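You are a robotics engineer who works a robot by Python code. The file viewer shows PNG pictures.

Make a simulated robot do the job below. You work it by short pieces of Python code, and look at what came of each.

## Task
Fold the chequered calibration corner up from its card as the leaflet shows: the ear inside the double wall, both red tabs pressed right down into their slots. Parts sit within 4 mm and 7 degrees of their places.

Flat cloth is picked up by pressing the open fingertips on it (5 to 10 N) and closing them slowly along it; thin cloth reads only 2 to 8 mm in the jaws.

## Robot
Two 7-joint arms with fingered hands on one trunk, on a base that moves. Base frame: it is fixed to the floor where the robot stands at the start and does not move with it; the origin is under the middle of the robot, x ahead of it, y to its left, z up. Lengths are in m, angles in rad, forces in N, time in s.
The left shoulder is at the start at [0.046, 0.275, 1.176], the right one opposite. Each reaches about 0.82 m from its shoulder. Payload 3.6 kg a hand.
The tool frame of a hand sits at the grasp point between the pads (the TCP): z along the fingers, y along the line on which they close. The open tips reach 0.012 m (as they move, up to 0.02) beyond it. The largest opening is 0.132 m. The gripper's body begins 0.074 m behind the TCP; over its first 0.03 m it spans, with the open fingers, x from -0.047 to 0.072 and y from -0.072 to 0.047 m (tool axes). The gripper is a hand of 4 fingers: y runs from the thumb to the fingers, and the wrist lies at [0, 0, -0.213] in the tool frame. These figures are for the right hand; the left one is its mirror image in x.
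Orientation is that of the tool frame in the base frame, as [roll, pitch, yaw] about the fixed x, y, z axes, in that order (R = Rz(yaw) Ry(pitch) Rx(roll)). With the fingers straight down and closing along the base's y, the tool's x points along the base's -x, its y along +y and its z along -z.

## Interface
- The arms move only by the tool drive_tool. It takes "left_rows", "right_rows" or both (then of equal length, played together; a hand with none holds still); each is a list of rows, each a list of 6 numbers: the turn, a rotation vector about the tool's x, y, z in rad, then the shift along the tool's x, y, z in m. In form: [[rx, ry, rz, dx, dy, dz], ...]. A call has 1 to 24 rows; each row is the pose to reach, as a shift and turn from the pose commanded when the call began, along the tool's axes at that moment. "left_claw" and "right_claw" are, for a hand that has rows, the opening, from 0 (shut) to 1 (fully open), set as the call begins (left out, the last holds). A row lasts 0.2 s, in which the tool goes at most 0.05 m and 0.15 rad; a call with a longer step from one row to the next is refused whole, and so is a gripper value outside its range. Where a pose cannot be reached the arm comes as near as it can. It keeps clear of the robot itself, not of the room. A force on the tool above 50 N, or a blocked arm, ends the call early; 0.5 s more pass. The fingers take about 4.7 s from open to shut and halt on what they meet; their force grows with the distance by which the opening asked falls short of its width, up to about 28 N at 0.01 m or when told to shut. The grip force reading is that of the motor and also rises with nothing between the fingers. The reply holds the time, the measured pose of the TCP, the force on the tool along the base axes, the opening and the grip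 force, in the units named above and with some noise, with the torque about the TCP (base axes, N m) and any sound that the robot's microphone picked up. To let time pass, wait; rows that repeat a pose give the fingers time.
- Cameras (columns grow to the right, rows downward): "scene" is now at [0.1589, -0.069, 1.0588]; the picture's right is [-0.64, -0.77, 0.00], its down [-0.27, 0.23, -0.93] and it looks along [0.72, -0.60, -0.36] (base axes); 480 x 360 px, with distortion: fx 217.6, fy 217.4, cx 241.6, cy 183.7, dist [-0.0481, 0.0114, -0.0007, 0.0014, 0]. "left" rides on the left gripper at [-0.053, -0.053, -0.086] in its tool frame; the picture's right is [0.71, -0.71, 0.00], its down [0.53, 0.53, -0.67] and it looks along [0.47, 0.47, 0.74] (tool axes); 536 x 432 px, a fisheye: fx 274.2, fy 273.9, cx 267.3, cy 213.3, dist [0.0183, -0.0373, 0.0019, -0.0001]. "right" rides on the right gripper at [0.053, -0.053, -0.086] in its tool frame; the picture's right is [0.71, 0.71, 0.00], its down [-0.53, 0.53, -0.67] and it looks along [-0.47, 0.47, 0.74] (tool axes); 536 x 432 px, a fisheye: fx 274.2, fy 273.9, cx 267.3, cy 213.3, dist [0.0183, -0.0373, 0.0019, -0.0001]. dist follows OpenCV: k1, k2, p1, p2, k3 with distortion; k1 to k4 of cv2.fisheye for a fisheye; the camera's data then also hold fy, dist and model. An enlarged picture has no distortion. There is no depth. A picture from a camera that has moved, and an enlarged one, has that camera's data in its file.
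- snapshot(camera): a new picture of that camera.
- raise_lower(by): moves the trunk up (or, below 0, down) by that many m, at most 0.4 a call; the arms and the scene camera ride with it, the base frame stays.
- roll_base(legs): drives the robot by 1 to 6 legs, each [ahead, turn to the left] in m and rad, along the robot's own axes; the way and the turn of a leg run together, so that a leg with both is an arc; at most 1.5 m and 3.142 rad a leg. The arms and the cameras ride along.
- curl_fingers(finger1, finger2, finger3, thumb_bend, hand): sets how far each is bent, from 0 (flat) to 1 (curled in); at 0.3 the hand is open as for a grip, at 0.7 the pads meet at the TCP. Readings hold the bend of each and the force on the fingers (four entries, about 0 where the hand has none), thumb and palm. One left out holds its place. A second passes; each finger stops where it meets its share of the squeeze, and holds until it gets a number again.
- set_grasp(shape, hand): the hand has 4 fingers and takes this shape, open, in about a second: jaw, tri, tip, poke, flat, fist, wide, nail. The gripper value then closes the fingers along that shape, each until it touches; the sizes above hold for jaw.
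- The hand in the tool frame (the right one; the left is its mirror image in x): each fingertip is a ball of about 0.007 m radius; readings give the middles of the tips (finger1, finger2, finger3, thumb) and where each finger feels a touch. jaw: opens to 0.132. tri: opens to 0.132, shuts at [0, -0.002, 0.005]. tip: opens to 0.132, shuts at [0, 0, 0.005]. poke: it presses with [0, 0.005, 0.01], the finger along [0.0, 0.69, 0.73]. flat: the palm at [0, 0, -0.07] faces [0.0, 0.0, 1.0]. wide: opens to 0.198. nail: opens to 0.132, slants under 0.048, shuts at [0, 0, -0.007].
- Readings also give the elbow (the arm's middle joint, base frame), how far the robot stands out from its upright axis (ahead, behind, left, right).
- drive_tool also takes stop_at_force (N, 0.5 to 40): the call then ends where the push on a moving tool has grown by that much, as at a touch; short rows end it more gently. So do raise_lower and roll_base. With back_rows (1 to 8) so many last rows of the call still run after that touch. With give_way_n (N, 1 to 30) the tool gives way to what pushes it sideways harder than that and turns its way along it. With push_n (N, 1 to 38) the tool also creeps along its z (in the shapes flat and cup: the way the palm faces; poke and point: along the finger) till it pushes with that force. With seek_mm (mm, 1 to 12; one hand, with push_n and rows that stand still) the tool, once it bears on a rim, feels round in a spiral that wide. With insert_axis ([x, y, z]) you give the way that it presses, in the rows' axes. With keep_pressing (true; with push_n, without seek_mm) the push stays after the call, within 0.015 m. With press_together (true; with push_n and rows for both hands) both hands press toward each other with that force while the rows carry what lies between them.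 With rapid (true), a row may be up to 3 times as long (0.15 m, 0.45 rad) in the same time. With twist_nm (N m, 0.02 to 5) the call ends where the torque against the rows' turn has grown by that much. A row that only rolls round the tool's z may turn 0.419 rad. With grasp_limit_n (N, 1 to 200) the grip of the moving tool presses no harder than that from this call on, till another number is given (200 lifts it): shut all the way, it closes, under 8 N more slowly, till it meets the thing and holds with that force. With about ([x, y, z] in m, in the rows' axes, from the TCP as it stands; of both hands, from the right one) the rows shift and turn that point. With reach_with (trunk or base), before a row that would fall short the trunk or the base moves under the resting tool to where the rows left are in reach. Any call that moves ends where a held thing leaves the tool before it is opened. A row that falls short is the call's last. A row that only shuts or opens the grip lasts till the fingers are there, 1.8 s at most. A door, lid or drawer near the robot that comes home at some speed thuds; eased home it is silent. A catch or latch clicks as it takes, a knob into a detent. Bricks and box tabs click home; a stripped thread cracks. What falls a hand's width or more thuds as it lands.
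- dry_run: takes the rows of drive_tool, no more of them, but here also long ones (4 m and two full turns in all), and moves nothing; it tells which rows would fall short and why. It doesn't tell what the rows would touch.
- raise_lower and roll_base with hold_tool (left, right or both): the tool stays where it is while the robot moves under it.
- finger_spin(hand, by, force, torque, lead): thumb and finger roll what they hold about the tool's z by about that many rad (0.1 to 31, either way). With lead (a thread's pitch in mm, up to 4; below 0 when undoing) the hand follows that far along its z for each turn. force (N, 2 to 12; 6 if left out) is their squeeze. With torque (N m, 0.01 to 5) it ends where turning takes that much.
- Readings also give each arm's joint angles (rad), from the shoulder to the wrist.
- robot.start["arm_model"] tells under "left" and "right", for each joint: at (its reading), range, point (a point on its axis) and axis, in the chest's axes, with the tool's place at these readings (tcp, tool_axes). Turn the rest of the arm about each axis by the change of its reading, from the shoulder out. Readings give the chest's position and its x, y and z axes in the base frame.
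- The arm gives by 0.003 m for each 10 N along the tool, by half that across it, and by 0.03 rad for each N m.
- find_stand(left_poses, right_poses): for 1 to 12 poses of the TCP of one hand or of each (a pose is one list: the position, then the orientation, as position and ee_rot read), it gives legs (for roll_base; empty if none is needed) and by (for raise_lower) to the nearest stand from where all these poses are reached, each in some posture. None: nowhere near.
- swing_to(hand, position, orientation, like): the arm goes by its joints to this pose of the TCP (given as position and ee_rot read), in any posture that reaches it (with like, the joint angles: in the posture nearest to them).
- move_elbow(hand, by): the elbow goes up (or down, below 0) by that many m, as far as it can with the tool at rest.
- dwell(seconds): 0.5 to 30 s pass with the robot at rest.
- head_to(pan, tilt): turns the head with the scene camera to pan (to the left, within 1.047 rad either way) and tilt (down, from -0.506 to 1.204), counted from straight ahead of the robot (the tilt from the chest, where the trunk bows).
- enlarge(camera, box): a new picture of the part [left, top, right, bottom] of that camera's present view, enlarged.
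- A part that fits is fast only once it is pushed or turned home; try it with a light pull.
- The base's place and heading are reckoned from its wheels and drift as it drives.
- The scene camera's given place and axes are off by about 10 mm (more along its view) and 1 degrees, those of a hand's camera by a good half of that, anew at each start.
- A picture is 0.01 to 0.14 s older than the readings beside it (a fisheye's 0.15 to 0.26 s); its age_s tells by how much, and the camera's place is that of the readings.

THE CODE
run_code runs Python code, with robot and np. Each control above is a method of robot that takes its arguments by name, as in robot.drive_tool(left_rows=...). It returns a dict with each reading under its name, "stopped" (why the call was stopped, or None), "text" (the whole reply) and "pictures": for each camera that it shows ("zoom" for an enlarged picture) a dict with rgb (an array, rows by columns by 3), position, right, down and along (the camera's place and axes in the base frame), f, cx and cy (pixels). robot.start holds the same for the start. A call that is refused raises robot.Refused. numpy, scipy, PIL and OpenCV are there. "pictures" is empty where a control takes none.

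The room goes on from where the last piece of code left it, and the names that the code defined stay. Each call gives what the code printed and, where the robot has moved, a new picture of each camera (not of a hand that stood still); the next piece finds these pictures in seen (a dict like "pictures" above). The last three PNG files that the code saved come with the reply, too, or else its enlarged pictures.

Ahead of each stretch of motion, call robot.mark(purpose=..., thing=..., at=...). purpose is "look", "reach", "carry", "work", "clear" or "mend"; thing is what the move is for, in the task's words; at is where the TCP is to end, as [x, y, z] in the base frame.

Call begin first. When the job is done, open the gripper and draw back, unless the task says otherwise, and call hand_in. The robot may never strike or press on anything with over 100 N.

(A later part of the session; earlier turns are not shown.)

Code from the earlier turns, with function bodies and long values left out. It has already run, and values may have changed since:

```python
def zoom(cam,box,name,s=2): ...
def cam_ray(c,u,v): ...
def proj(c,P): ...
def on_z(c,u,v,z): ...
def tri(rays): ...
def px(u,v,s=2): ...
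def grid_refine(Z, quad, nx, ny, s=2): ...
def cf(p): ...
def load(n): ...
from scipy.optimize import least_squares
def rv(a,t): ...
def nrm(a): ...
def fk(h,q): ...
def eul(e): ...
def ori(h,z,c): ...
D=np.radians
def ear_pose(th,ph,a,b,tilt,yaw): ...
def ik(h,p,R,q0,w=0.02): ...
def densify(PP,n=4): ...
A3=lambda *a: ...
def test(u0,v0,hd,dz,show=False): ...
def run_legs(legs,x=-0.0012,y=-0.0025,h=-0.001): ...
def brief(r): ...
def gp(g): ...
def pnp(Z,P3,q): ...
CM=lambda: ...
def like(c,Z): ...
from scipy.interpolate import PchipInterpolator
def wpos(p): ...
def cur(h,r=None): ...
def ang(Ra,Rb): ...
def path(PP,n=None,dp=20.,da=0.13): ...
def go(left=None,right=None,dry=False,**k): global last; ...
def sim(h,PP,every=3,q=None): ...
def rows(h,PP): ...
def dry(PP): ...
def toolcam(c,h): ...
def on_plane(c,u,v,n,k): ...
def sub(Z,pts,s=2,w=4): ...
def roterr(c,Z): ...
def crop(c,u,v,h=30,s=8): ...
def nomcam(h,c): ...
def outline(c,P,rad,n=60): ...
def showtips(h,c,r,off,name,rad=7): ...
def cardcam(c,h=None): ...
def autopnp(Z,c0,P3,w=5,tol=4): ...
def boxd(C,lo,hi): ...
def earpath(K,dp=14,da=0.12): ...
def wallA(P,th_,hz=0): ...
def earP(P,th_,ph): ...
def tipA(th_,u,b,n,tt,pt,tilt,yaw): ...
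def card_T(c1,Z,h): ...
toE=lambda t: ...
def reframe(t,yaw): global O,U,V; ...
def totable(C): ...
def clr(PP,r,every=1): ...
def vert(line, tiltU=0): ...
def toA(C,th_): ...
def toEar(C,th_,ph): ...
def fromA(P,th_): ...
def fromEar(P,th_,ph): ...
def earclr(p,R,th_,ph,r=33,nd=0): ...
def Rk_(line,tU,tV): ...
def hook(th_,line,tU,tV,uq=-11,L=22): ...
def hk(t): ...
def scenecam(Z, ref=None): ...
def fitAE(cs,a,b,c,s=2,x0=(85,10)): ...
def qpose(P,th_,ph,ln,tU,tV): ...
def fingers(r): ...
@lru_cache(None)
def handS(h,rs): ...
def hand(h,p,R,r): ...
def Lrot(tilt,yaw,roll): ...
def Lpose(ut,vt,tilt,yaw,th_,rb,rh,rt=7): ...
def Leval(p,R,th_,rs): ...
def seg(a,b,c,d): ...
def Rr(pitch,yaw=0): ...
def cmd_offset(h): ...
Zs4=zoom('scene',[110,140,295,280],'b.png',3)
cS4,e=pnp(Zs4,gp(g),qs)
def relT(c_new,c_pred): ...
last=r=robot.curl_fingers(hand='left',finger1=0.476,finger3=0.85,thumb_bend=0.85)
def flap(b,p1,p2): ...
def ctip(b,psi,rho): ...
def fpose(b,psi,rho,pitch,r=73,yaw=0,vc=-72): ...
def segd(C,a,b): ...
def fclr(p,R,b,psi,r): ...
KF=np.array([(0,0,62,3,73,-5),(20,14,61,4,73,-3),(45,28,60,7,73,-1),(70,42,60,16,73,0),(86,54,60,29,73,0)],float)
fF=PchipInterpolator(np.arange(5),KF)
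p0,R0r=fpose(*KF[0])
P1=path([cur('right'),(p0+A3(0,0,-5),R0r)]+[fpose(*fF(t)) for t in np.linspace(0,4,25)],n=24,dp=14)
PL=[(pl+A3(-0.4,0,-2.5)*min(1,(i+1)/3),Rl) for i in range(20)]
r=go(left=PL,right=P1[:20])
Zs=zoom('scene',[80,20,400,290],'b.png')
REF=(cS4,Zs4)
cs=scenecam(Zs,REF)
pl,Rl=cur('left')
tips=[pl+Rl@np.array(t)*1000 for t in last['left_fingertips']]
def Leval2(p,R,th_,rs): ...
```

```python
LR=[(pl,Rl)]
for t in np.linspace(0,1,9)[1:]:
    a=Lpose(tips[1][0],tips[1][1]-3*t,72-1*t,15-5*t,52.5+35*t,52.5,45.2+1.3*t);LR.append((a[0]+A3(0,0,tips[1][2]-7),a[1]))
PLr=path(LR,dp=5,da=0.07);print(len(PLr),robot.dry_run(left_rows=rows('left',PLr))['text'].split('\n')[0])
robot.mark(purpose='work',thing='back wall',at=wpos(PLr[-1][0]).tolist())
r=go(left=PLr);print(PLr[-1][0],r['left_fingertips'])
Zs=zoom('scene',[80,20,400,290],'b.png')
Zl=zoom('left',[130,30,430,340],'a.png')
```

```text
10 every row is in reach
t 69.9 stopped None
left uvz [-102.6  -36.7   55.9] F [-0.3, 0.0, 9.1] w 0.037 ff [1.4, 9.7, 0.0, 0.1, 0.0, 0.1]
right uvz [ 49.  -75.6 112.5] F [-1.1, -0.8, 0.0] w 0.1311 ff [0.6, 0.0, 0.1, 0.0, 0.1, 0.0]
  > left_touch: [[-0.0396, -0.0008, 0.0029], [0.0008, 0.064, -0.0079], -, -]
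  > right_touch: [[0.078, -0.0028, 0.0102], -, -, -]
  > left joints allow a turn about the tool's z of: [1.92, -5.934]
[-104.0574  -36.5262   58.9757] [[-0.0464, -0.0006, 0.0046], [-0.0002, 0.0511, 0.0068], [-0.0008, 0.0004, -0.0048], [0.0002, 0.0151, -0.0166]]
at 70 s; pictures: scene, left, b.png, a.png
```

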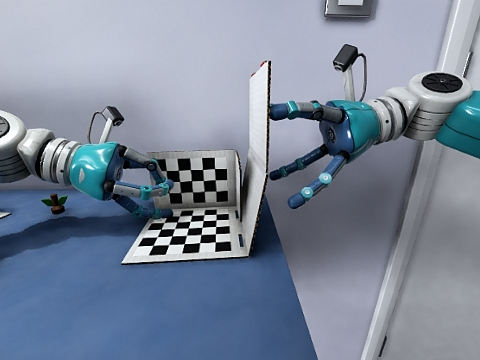

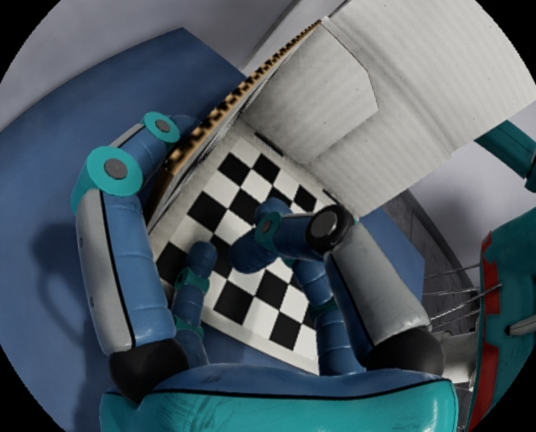

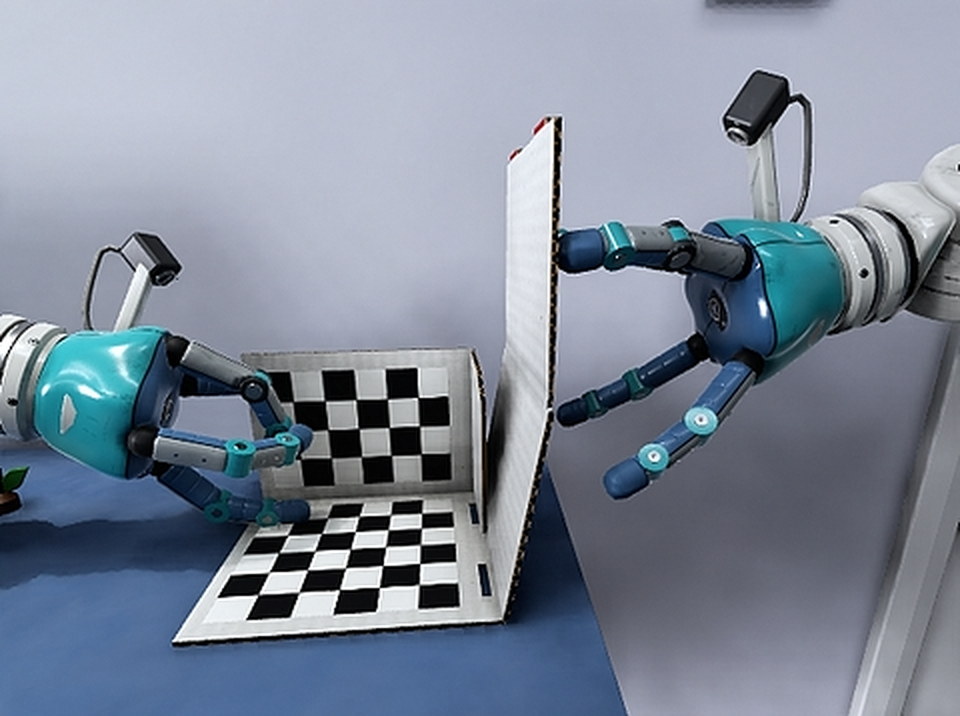

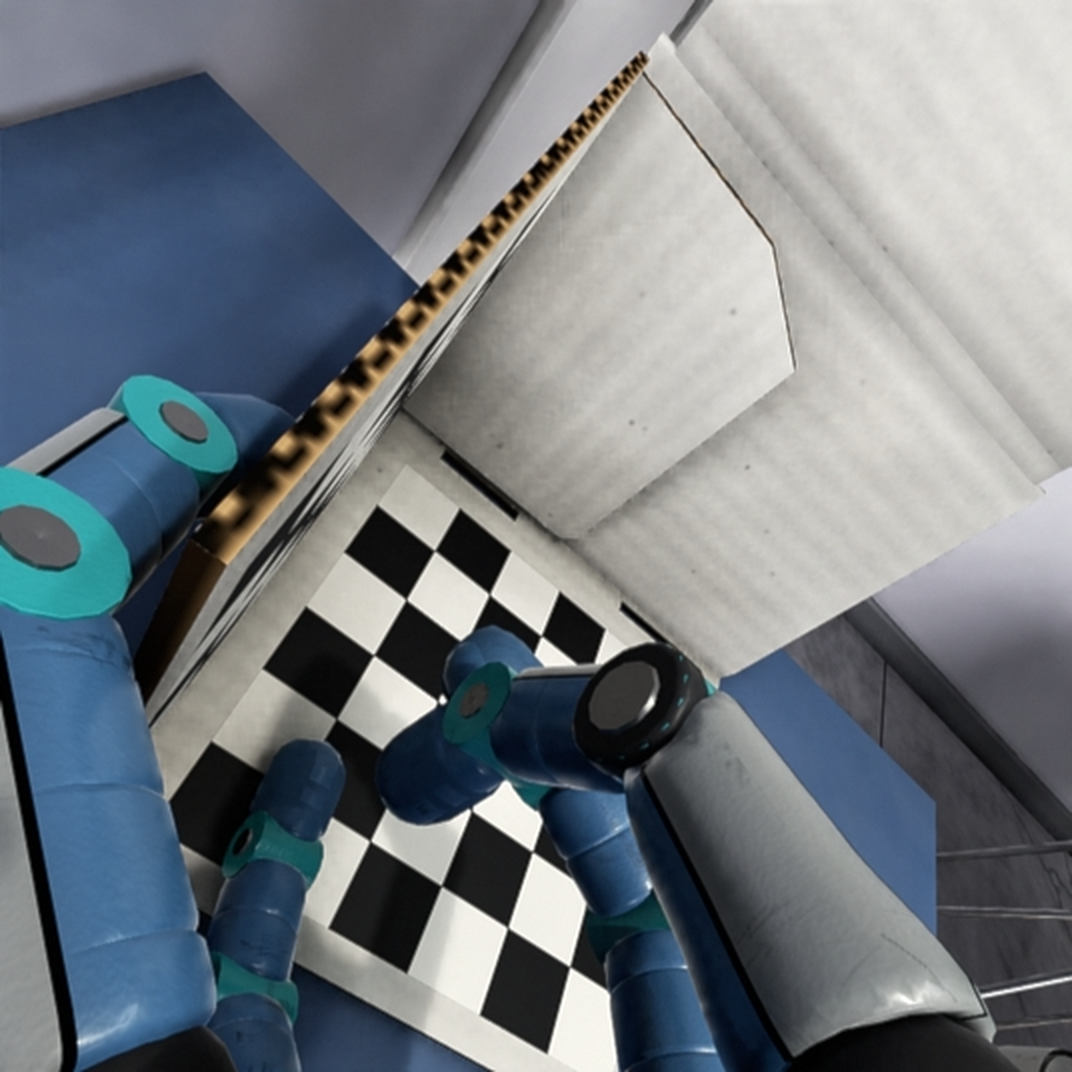

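```python
gL=np.float32([[5,5],[4,5],[3,5],[2,5],[5,4],[5,3],[1,4],[1,3],[1,2],[1,1],[2,3]])
qL=sub(Zl,[(435,550),(406,600),(373,656),(335,718),(489,594),(541,637),(371,841),(442,885),(508,927),(570,968),(473,809)])
cLn,e=pnp(Zl,gp(gL[:10]),qL[:10]);print(e,'left',relT(cLn,cardcam(Zl,'left')),cLn['position'])
s=least_squares(lambda x:(proj(cLn,np.vstack([fromA([[-146,101.5,0],[0,101.5,0]],x[0]),fromEar([[41.5,97.3,0],[66.2,84,0]],*x)]))-[px(225,563),px(648,57),px(772,246),px(793,372)]).ravel(),[88,88]);print(s.x,s.fun)
print('A top left',on_plane(cLn,*px(225,563),[1,0,0],-146),'A bottom left',on_plane(cLn,*px(152,724),[0,0,1],0),'corner',on_plane(cLn,*px(403,409),[0,0,1],0),'ear top',on_plane(cLn,*px(772,246),[1,0,0],0),on_plane(cLn,*px(643,74),[1,0,0],-1))
cs=scenecam(Zs,REF);print(on_plane(cs,*px(241,356),[1,0,0],-146),on_plane(cs,*px(241,356),[0,0,1],101.6))
```

```text
0.09394464877578912 left (array([ 1.5006,  0.5875, -1.1968]), array([ 1.9234,  0.5209, -1.235 ])) [-172.6047   -4.6092  142.7238]
[89.1312 95.0911] [ 1.1762 -1.5225  2.335   0.0995 -0.5826 -2.582  -0.733   0.824 ]
A top left [-146.       -1.111   101.1448] A bottom left [-121.3433   -1.4765    0.    ] corner [-1.0145 -2.7928  0.    ] ear top [  0.     -42.7909  96.3301] [-1.     -1.5393 99.0068]
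[-146.        3.9394   99.6061] [-142.3028   -7.0118  101.6   ]
at 70 s; pictures: none, as the robot has not moved
```

```python
def gpose(psi,r,ul=15.5,b=89,rho=60,vc=-73,pmax=90):
    t=ctip(b,psi,rho);pitch=min(pmax,np.degrees(np.arcsin(np.clip((ul-t[0])/(r*np.sqrt(2)),-1,1))));return fpose(b,psi,rho,pitch,r,0,vc),pitch
reframe([1,0.3,0],-0.5)
W2=[cur('right'),fpose(86,16,60,16,73,0,-73),fpose(89,30,60,21,73,0,-73),fpose(89,42,60,26,73,0,-73)]+[gpose(ps,73,16.5)[0] for ps in(54,62,70,80)]
P2=path(W2,dp=10,da=0.09)
later=[(ps,r_,*gpose(ps,r_)) for ps,r_ in[(97,66),(115,58),(135,48),(155,36),(170,26)]]
for ps,r_,P_,pt in later: print(ps,r_,round(pt),fclr(*P_,89,ps,r_));clr([P_],r_)
dry(P2+[l[2] for l in later])
robot.mark(purpose='work',thing='inner flap of the double wall',at=wpos(later[-1][2][0]).tolist())
r=go(right=P2);print(r['right_joint angles'])
Zs=zoom('scene',[80,20,400,290],'b.png')
Zl=zoom('left',[130,0,480,340],'a.png')
```

```text
97 66 54 ([44, 2, 2, 44, 41], [0, 29, 29, 0, 40])
0 [-20. -73.  85.] table 50 flap 46 room 134 left 34
115 58 65 ([42, 2, 2, 42, 35], [0, 26, 26, 0, 34])
0 [-20. -73.  76.] table 49 flap 46 room 137 left 25
135 48 75 ([39, 2, 2, 39, 28], [0, 23, 23, 0, 27])
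0 [-16. -73.  65.] table 47 flap 43 room 140 left 28
155 36 90 ([32, 2, 2, 32, 25], [0, 17, 17, 0, 24])
0 [-10. -73.  58.] table 48 flap 45 room 143 left 35
170 26 90 ([18, 2, 2, 18, 17], [0, 19, 19, 0, 16])
0 [ -3. -73.  50.] table 40 flap 37 room 143 left 35
15 every row is in reach
t 72.4 stopped None
left uvz [-103.3  -38.1   56. ] F [-0.3, 1.1, 9.3] w 0.0374 ff [1.2, 9.6, 0.1, 0.0, 0.0, 0.0]
right uvz [-17.3 -72.4  93.1] F [-0.1, 0.2, 1.9] w 0.1316 ff [1.0, 0.1, 0.0, 0.0, 0.9, 0.1]
  > left_touch: [[-0.04, -0.0009, 0.0034], [0.0011, 0.0638, -0.008], -, -]
  > right_touch: [[0.071, 0.0013, 0.0103], -, -, [-0.0022, -0.0714, 0.0096]]
  > right joints allow a turn about the tool's z of: [4.363, -1.571]
[1.182, 0.616, -0.866, 1.637, -1.485, 1.15, -1.323]
at 72 s; pictures: scene, right, b.png, a.png
```

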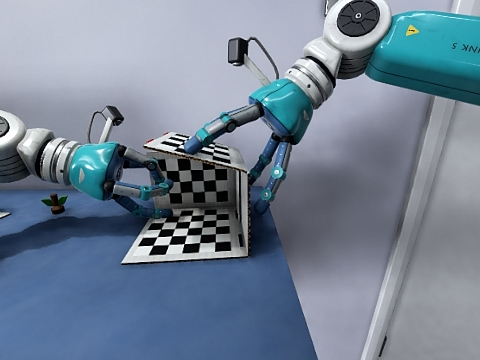

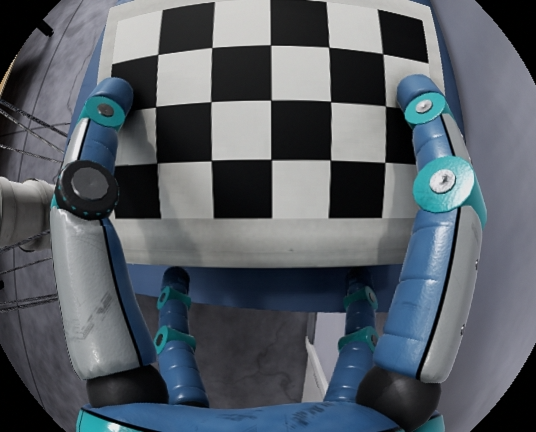

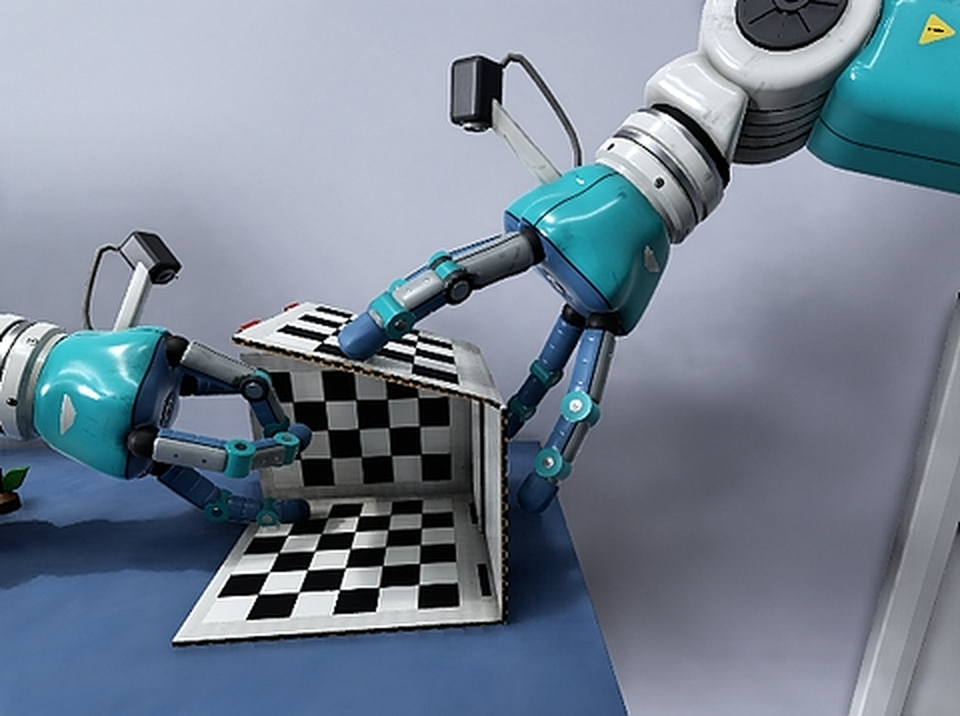

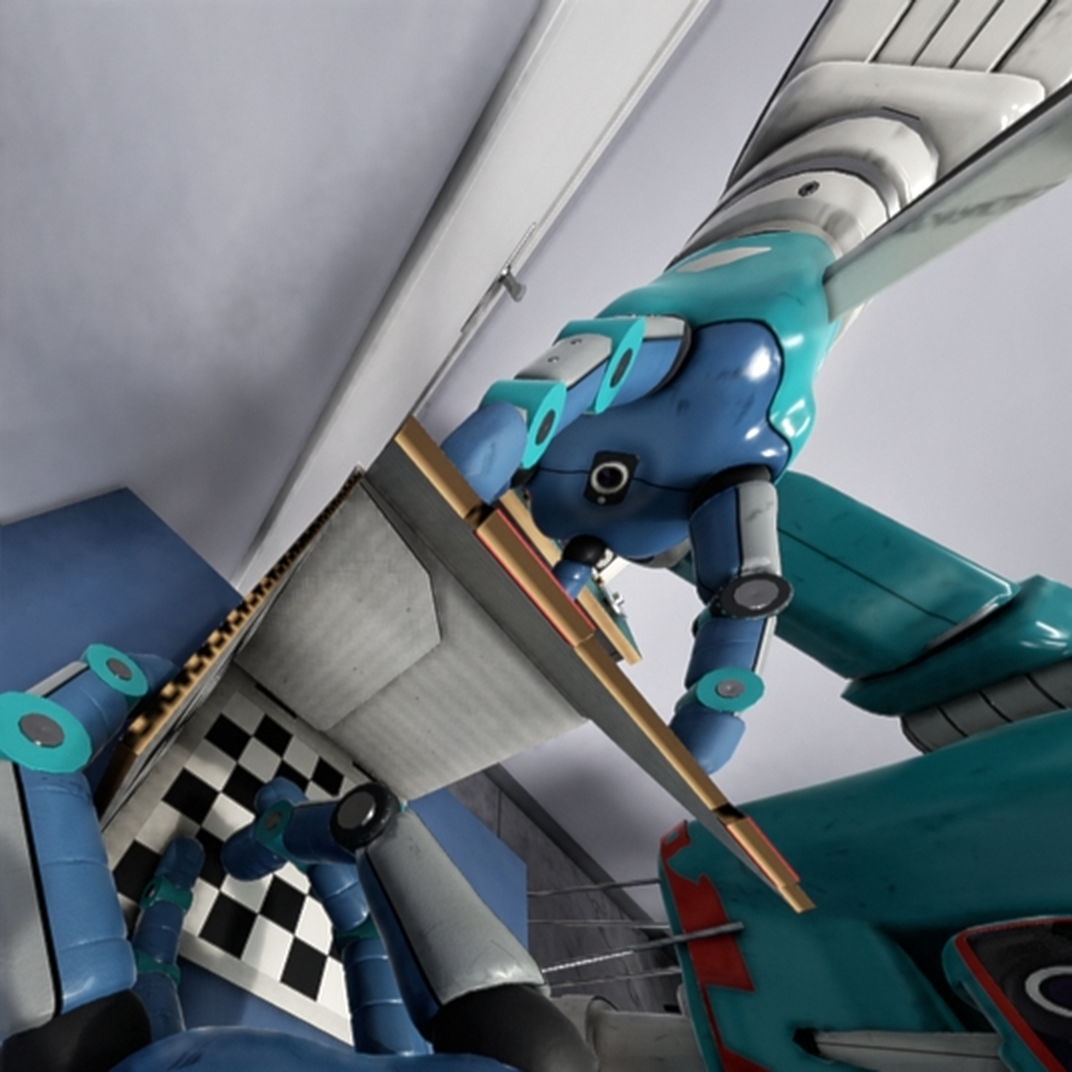

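```python
psi_of=lambda r_:float(np.interp(-r_,[-73,-66,-58,-48,-37,-27],[80,97,115,135,155,169]))
rr_=[max(48,73-2.8*(i+1)) for i in range(9)]
P3=[gpose(psi_of(r_),r_,16.5)[0] for r_ in rr_];print([round(ang(a[1],b[1]),2) for a,b in zip([cur('right')]+P3[:-1],P3)])
robot.mark(purpose='work',thing='inner flap of the double wall',at=wpos(later[-1][2][0]).tolist())
r=go(right=P3,right_claw=0.62);print(r['right_fingertips'])
Zs=zoom('scene',[110,110,310,280],'b.png')
Zl=zoom('left',[150,0,450,260],'a.png')
```

```text
[np.float64(0.08), np.float64(0.07), np.float64(0.07), np.float64(0.07), np.float64(0.07), np.float64(0.07), np.float64(0.07), np.float64(0.06), np.float64(0.05)]
t 74.7 stopped stopped in row 8 (right hand): the held thing left the tool; the commanded pose is now the measured one
left uvz [-103.1  -37.6   60.4] F [-0.1, 0.1, 5.2] w 0.0377 ff [0.7, 4.8, 0.1, 0.1, 0.0, 0.1]
right uvz [-18.1 -72.1  71.2] F [0.1, 0.4, 1.3] w 0.0839 ff [0.2, 0.0, 0.0, 0.1, 1.1, 0.1]
  > left_touch: [[-0.0476, -0.0029, -0.0419], [0.0042, 0.0613, 0.0069], -, -]
  > right_touch: [-, -, -, [-0.0032, -0.0456, 0.0086]]
  > right joints allow a turn about the tool's z of: [4.189, -1.745]
  > stopped in row 8 (right hand): the held thing left the tool; the commanded pose is now the measured one
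[[0.0496, 0.0006, 0.0044], [0.0007, 0.0481, 0.0053], [-0.0486, 0.0003, 0.005], [0.0009, -0.0486, 0.0045]]
at 75 s; pictures: scene, right, b.png, a.png
```

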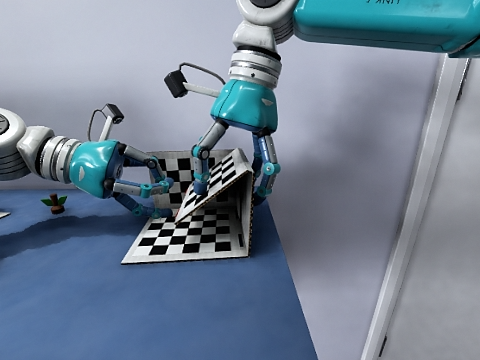

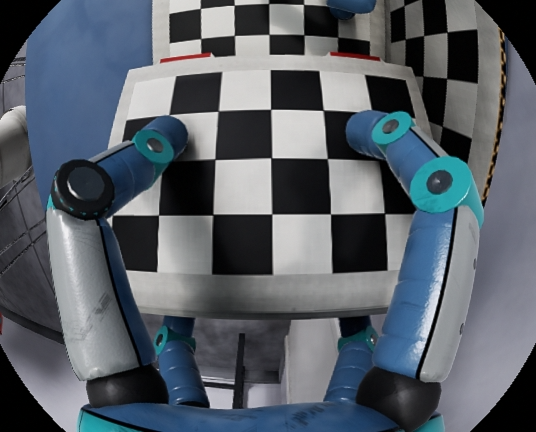

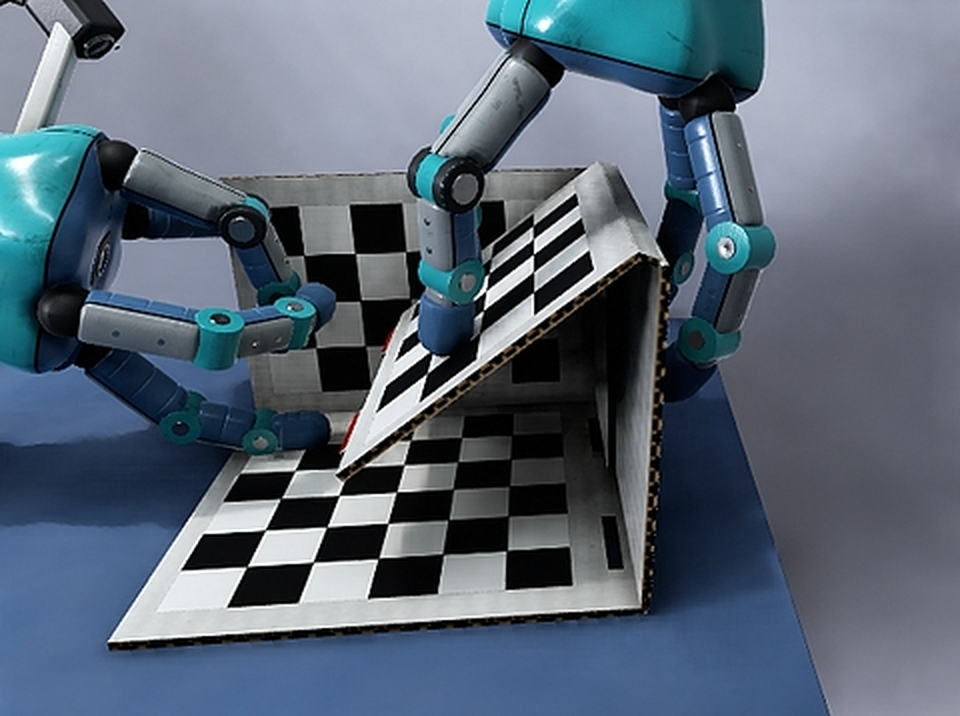

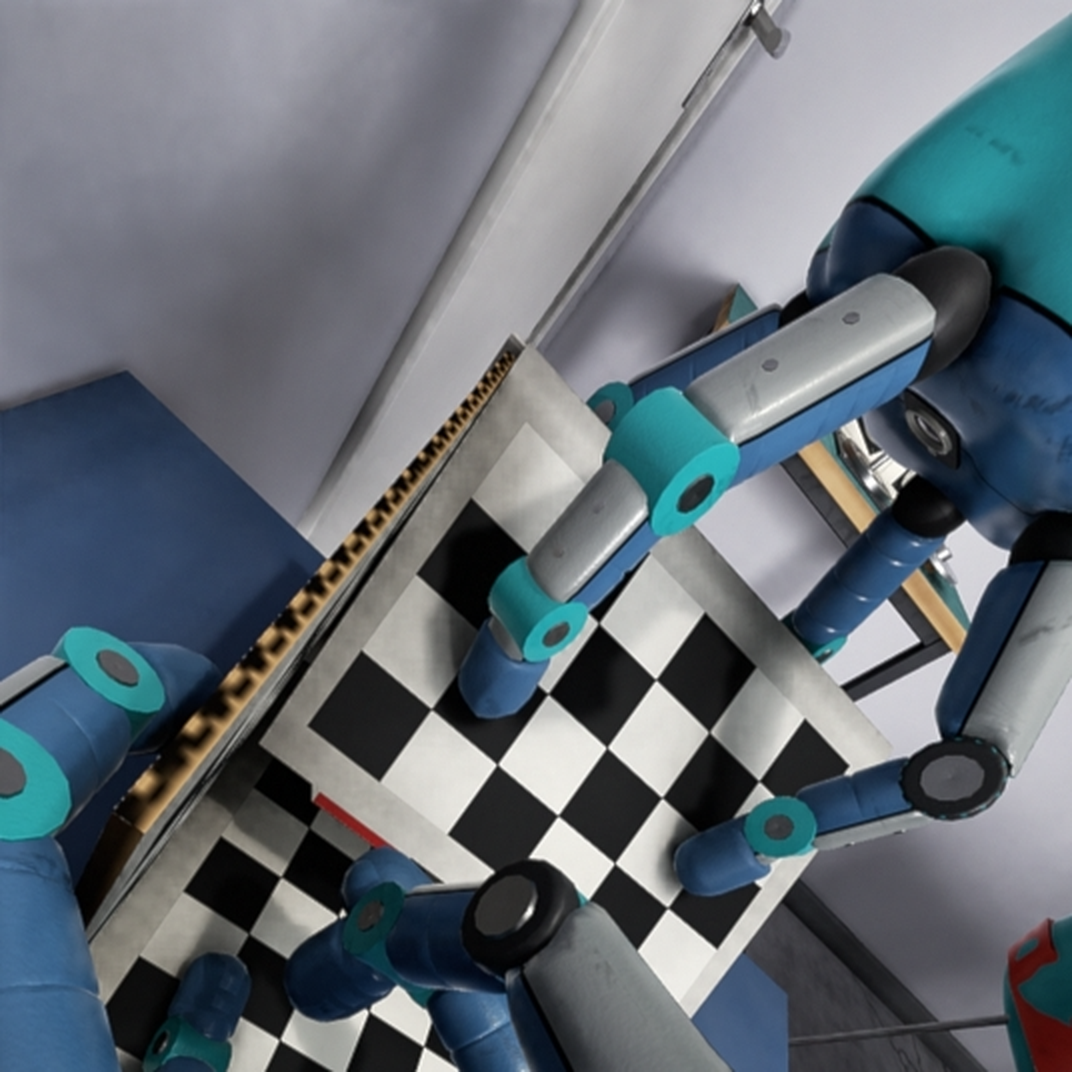

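```python
Zq=zoom('scene',[222,140,282,190],'a.png');cq=scenecam(Zq,REF);cs=scenecam(Zs,REF)
print('base corner',on_z(cs,*px(108,641),0),'C end',on_plane(cs,*px(340,474),[0,1,0],-140),'B bottom',on_plane(cs,*px(648,607),[0,1,0],-145))
print('A top left',on_plane(cs,*px(218,179),[0,0,1],101.6))
Zr=zoom('right',[330,0,536,260],'b.png')
```

```text
base corner [-145.8234 -140.8679    0.    ] C end [ -78.5994 -140.       46.987 ] B bottom [   2.9315 -145.        1.8294]
A top left [-144.1059   -3.7183  101.6   ]
at 75 s; pictures: a.png, b.png
```

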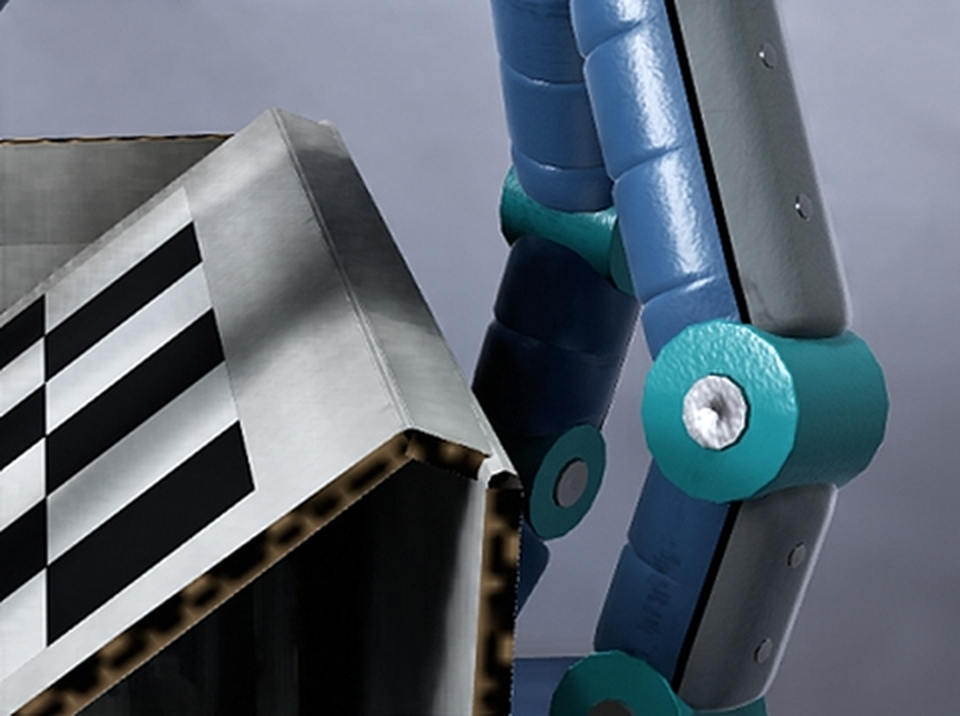

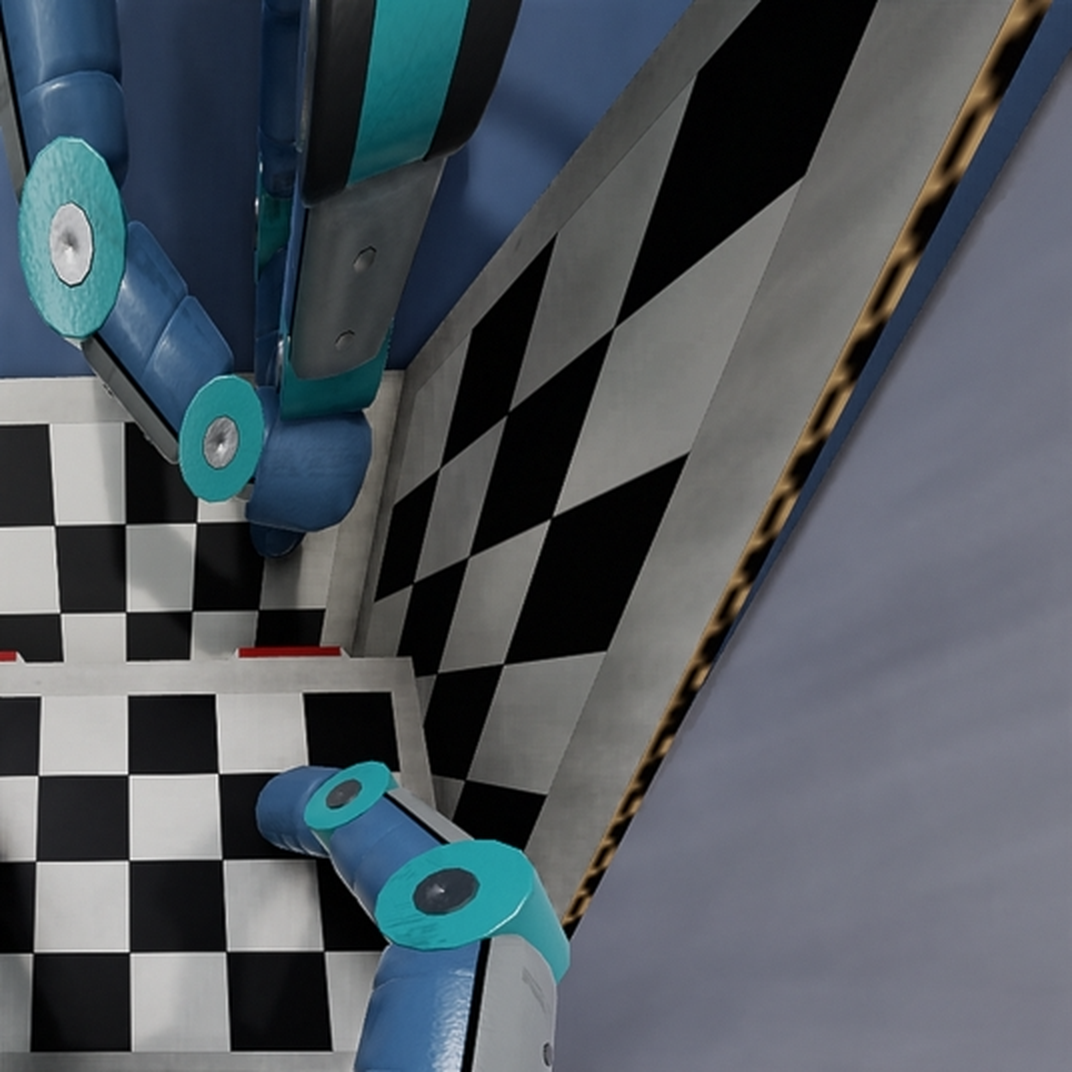

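```python
print('B top',on_plane(cq,*px(503,490),[0,1,0],-144),'rim-C',on_plane(cq,*px(408,446),[0,1,0],-139))
robot.mark(purpose='work',thing='inner flap of the double wall',at=wpos([-3,-73,49]).tolist())
def step(r0,r1,dzl):
    n=int(np.ceil((r0-r1)/2.8));P=[gpose(psi_of(r_),r_,16.5)[0] for r_ in [max(r1,r0-2.8*(i+1)) for i in range(n)]]
    pl,Rl=cur('left');return go(left=[(pl+A3(0,0,dzl)*min(1,(i+1)/2),Rl) for i in range(n)] if dzl else None,right=P,right_claw=(2*r1-14)/132)
r=step(48.6,37.6,-4)
if not r['stopped']: r=step(37.6,27,0)
print(r['right_fingertips'])
Zs=zoom('scene',[110,110,310,280],'b.png')
Zr=zoom('right',[130,60,420,300],'a.png')
```

```text
B top [   7.2604 -144.      100.9274] rim-C [   1.026  -139.      103.0159]
t 76.4 stopped stopped in row 4 (left hand): the held thing left the tool; the commanded pose is now the measured one
left uvz [-104.2  -37.6   60.3] F [-0.7, -0.9, 3.6] w 0.0368 ff [0.4, 4.4, 0.0, 0.1, 0.0, 0.1]
right uvz [-11.1 -73.7  55.9] F [0.2, 1.5, 0.9] w 0.0828 ff [0.8, 0.1, 0.1, 0.1, 0.6, 0.0]
  > left_touch: [[-0.0376, -0.0008, 0.0044], [0.0035, 0.0611, 0.0068], -, -]
  > right_touch: [[0.0436, 0.004, 0.0079], -, -, [-0.004, -0.0439, 0.008]]
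  > left joints allow a turn about the tool's z of: [1.92, -5.934]
  > right joints allow a turn about the tool's z of: [4.189, -1.745]
  > stopped in row 4 (left hand): the held thing left the tool; the commanded pose is now the measured one
[[0.0471, -0.0004, 0.0051], [0.0007, 0.0481, 0.0053], [-0.0486, 0.0003, 0.005], [0.0009, -0.0486, 0.0045]]
at 76 s; pictures: scene, right, b.png, a.png
```

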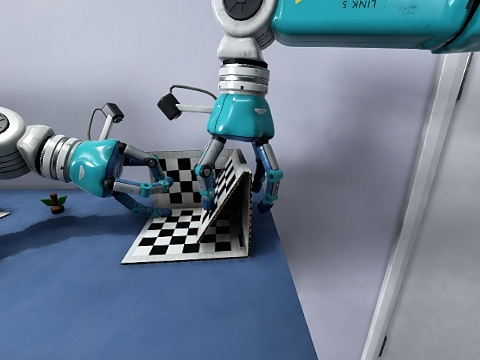

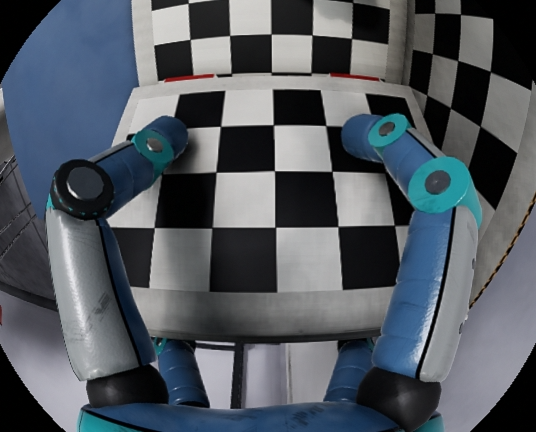

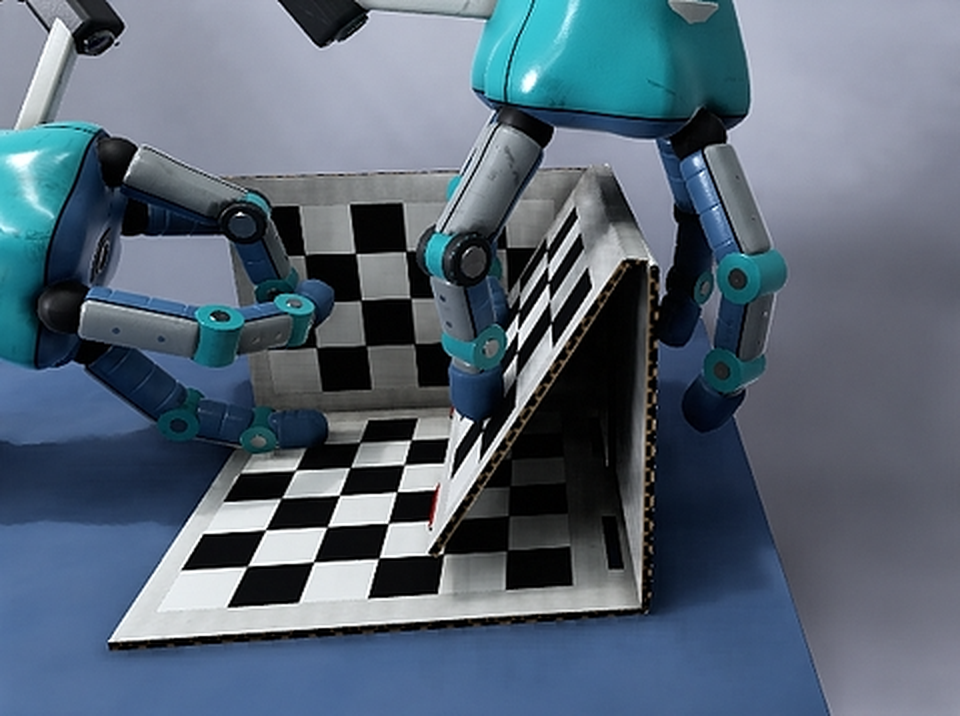

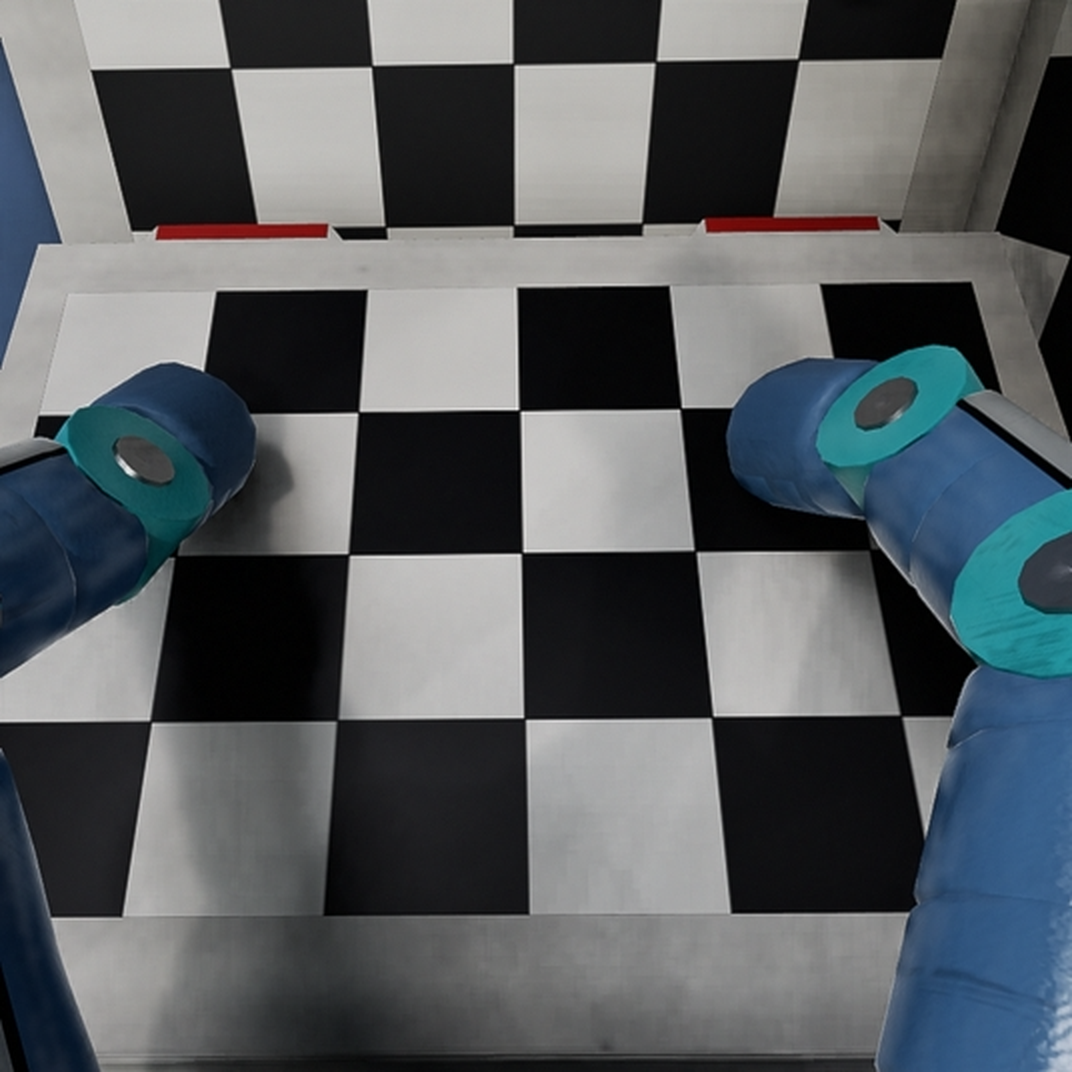

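```python
print(last['text']);print(cmd_offset('left'),cmd_offset('right'))
cs=scenecam(Zs,REF)
print('base corner',on_z(cs,*px(109,641),0),'C end',on_plane(cs,*px(436,551),[0,1,0],-139),'B top',on_plane(cs,*px(654,267),[0,1,0],-144),'A top left',on_plane(cs,*px(218,179),[0,0,1],101.6))
p,R=cur('right');print([(p+R@np.array(t)*1000).round(1) for t in last['right_fingertips']])
```

```text
t: 76.4
left_position: [0.6681, -0.2105, 0.883]
left_ee_rot: [-1.914, 0.191, 2.988]
left_force: [-0.7, -0.9, 3.6]
left_moment: [0.1, 0.05, -0.04]
left_width: 0.0368
left_finger_force: 2.7
left_shape: fingers
left_bend: [0.47, 0.41, 0.78, 0.9]
left_finger forces: [0.4, 4.4, 0.0, 0.1, 0.0, 0.1]
left_fingertips: [[-0.0438, -0.0001, 0.0054], [-0.0004, 0.0547, 0.0064], [-0.0016, -0.0002, -0.0064], [-0.0003, 0.0151, -0.0173]]
left_touch: [[-0.0376, -0.0008, 0.0044], [0.0035, 0.0611, 0.0068], -, -]
left_joint angles: [0.702, 0.819, -0.634, 1.738, -1.265, 0.757, -1.093]
left_elbow: [0.5289, 0.2288, 0.922]
right_position: [0.6083, -0.2905, 0.8786]
right_ee_rot: [-3.076, -0.069, 0.509]
right_force: [0.2, 1.5, 0.9]
right_moment: [0.0, -0.04, -0.01]
right_width: 0.0828
right_finger_force: 0.0
right_shape: jaw
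right_bend: [0.45, 0.45, 0.45, 0.45]
right_finger forces: [0.8, 0.1, 0.1, 0.1, 0.6, 0.0]
right_fingertips: [[0.0471, -0.0004, 0.0051], [0.0007, 0.0481, 0.0053], [-0.0486, 0.0003, 0.005], [0.0009, -0.0486, 0.0045]]
right_touch: [[0.0436, 0.004, 0.0079], -, -, [-0.004, -0.0439, 0.008]]
right_joint angles: [1.525, 0.415, -1.183, 1.422, -1.621, 1.546, -1.112]
right_elbow: [0.4165, -0.5292, 1.0753]
left joints allow a turn about the tool's z of: [1.92, -5.934]
right joints allow a turn about the tool's z of: [4.189, -1.745]
trunk travel left (down, up): [-0.354, 0.321]
robot x, y, heading: [0.1605, -0.1453, -0.322]
stands out: [0.566, 0.255, 0.552, 0.359]
chest position: [0.1689, -0.1485, 1.0773]
chest axes: [[0.9473, -0.3147, -0.0605], [0.3152, 0.949, -0.0001], [0.0575, -0.019, 0.9982]]
head pan, tilt: [-0.03, 0.3]
stopped in row 4 (left hand): the held thing left the tool; the commanded pose is now the measured one
[ 0.1504  0.8341 -2.8566] [ 1.4271 -1.0429  0.341 ]
base corner [-145.6387 -140.8707    0.    ] C end [ -55.7037 -139.       20.7987] B top [   4.2711 -144.      102.0165] A top left [-144.1758   -3.8166  101.6   ]
[array([-44.9, -40.6,  54.1]), array([ 21.9, -39.2,  47.5]), array([  22.8, -107.9,   47.6]), array([ -46.4, -107.3,   54.7])]
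at 76 s; pictures: scene
```

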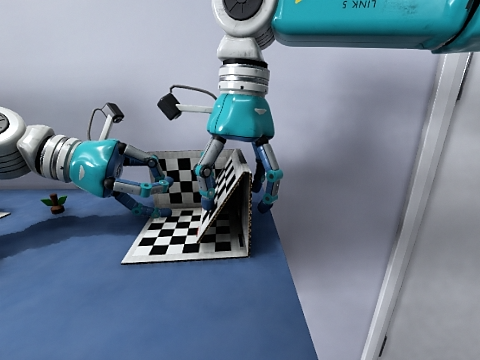

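```python
reframe([0,1,0],0)
P4=path([cur('right'),(A3(-8,-72.5,51),Rr(88)),(A3(-4.5,-72.5,48),Rr(89))],n=8)
robot.mark(purpose='work',thing='inner flap of the double wall',at=wpos(P4[-1][0]).tolist())
r=go(right=P4,right_claw=0.30,grasp_limit_n=12)
p,R=cur('right');print([(p+R@np.array(t)*1000).round(1) for t in last['right_fingertips']])
Zs=zoom('scene',[110,110,310,280],'b.png')
Zr=zoom('right',[130,60,420,300],'a.png')
```

```text
t 77.8 stopped stopped in row 3 (left hand): the held thing left the tool; the commanded pose is now the measured one
left uvz [-103.6  -36.8   61. ] F [-1.0, -0.2, 3.3] w 0.037 ff [0.1, 2.9, 0.0, 0.0, 0.1, 0.1]
right uvz [ -9.8 -73.4  55.5] F [-0.3, -0.2, 0.9] w 0.0824 ff [0.9, 0.0, 0.0, 0.0, 0.1, 0.0]
  > left_touch: [-, [0.0042, 0.0629, 0.0076], -, -]
  > right_touch: [[0.0432, 0.0036, 0.0079], -, -, -]
  > right joints allow a turn about the tool's z of: [4.189, -1.745]
  > stopped in row 3 (left hand): the held thing left the tool; the commanded pose is now the measured one
[array([-43.7, -39.9,  52.4]), array([ 23.3, -38.8,  47.9]), array([  24.4, -107.5,   48. ]), array([ -44. , -106.3,   52.8])]
at 78 s; pictures: scene, b.png, a.png
```

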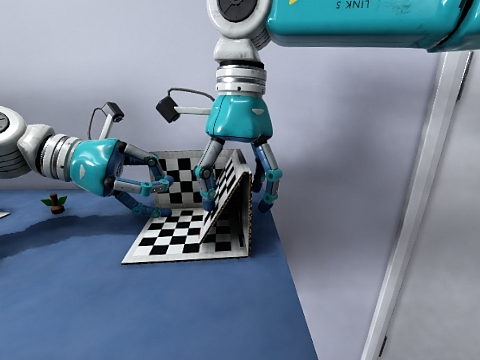

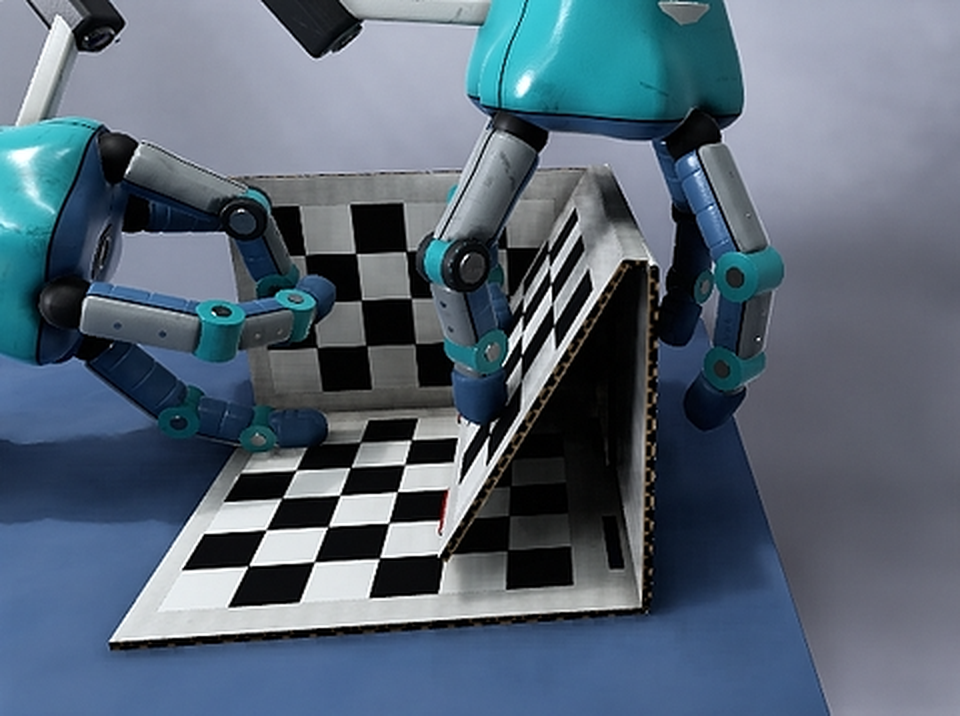

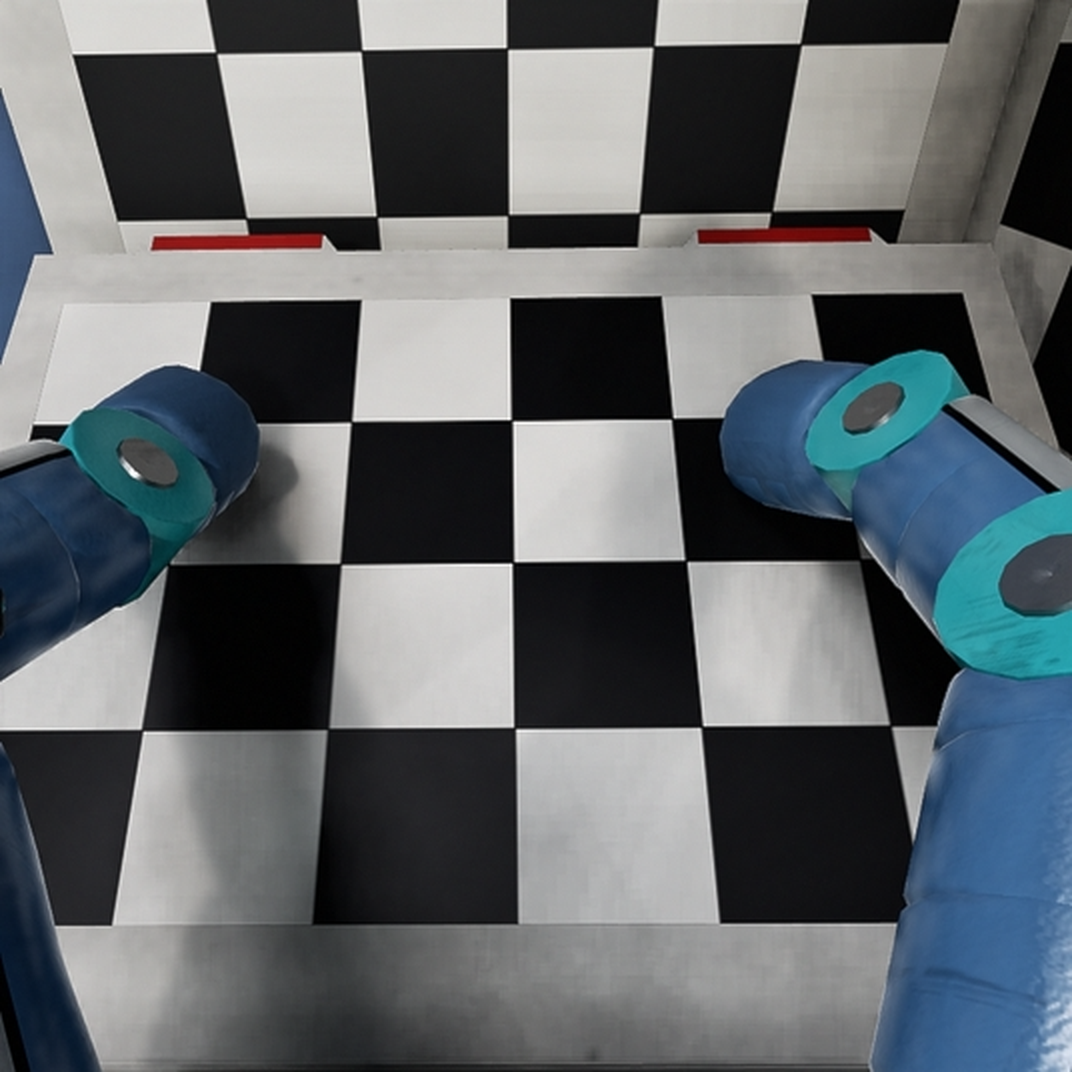

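```python
P4=path([cur('right'),(A3(-7.5,-72.5,51),Rr(88)),(A3(-4.5,-72.5,48),Rr(89))],n=9)
pl,Rl=cur('left');PL=[(pl+A3(-0.5,0.5,-6)*min(1,(i+1)/2),Rl) for i in range(9)]
robot.mark(purpose='work',thing='inner flap of the double wall',at=wpos(P4[-1][0]).tolist())
r=go(left=PL,right=P4,right_claw=0.30,grasp_limit_n=16)
p,R=cur('right');print([(p+R@np.array(t)*1000).round(1) for t in last['right_fingertips']])
Zs=zoom('scene',[110,110,310,280],'b.png')
Zr=zoom('right',[130,60,420,300],'a.png')
```

```text
t 80.0 stopped None
left uvz [-105.9  -36.6   58.6] F [0.7, 1.1, 6.9] w 0.0379 ff [0.1, 6.9, 0.1, 0.0, 0.1, 0.1]
right uvz [ -3.3 -74.1  47.8] F [-0.1, 0.6, 1.1] w 0.0829 ff [0.6, 0.0, 0.0, 0.0, 0.7, 0.0]
  > left_touch: [-, [0.0018, 0.0661, -0.0081], -, -]
  > right_touch: [[0.0441, 0.0044, 0.007], -, -, [-0.0035, -0.0435, 0.0076]]
  > left joints allow a turn about the tool's z of: [1.92, -5.934]
  > right joints allow a turn about the tool's z of: [4.189, -1.745]
[array([-37.9, -41. ,  42.8]), array([ 30. , -39.5,  41.7]), array([  31.2, -108.2,   42.3]), array([ -38. , -108.2,   43.4])]
at 80 s; pictures: scene, right, left, b.png, a.png
```

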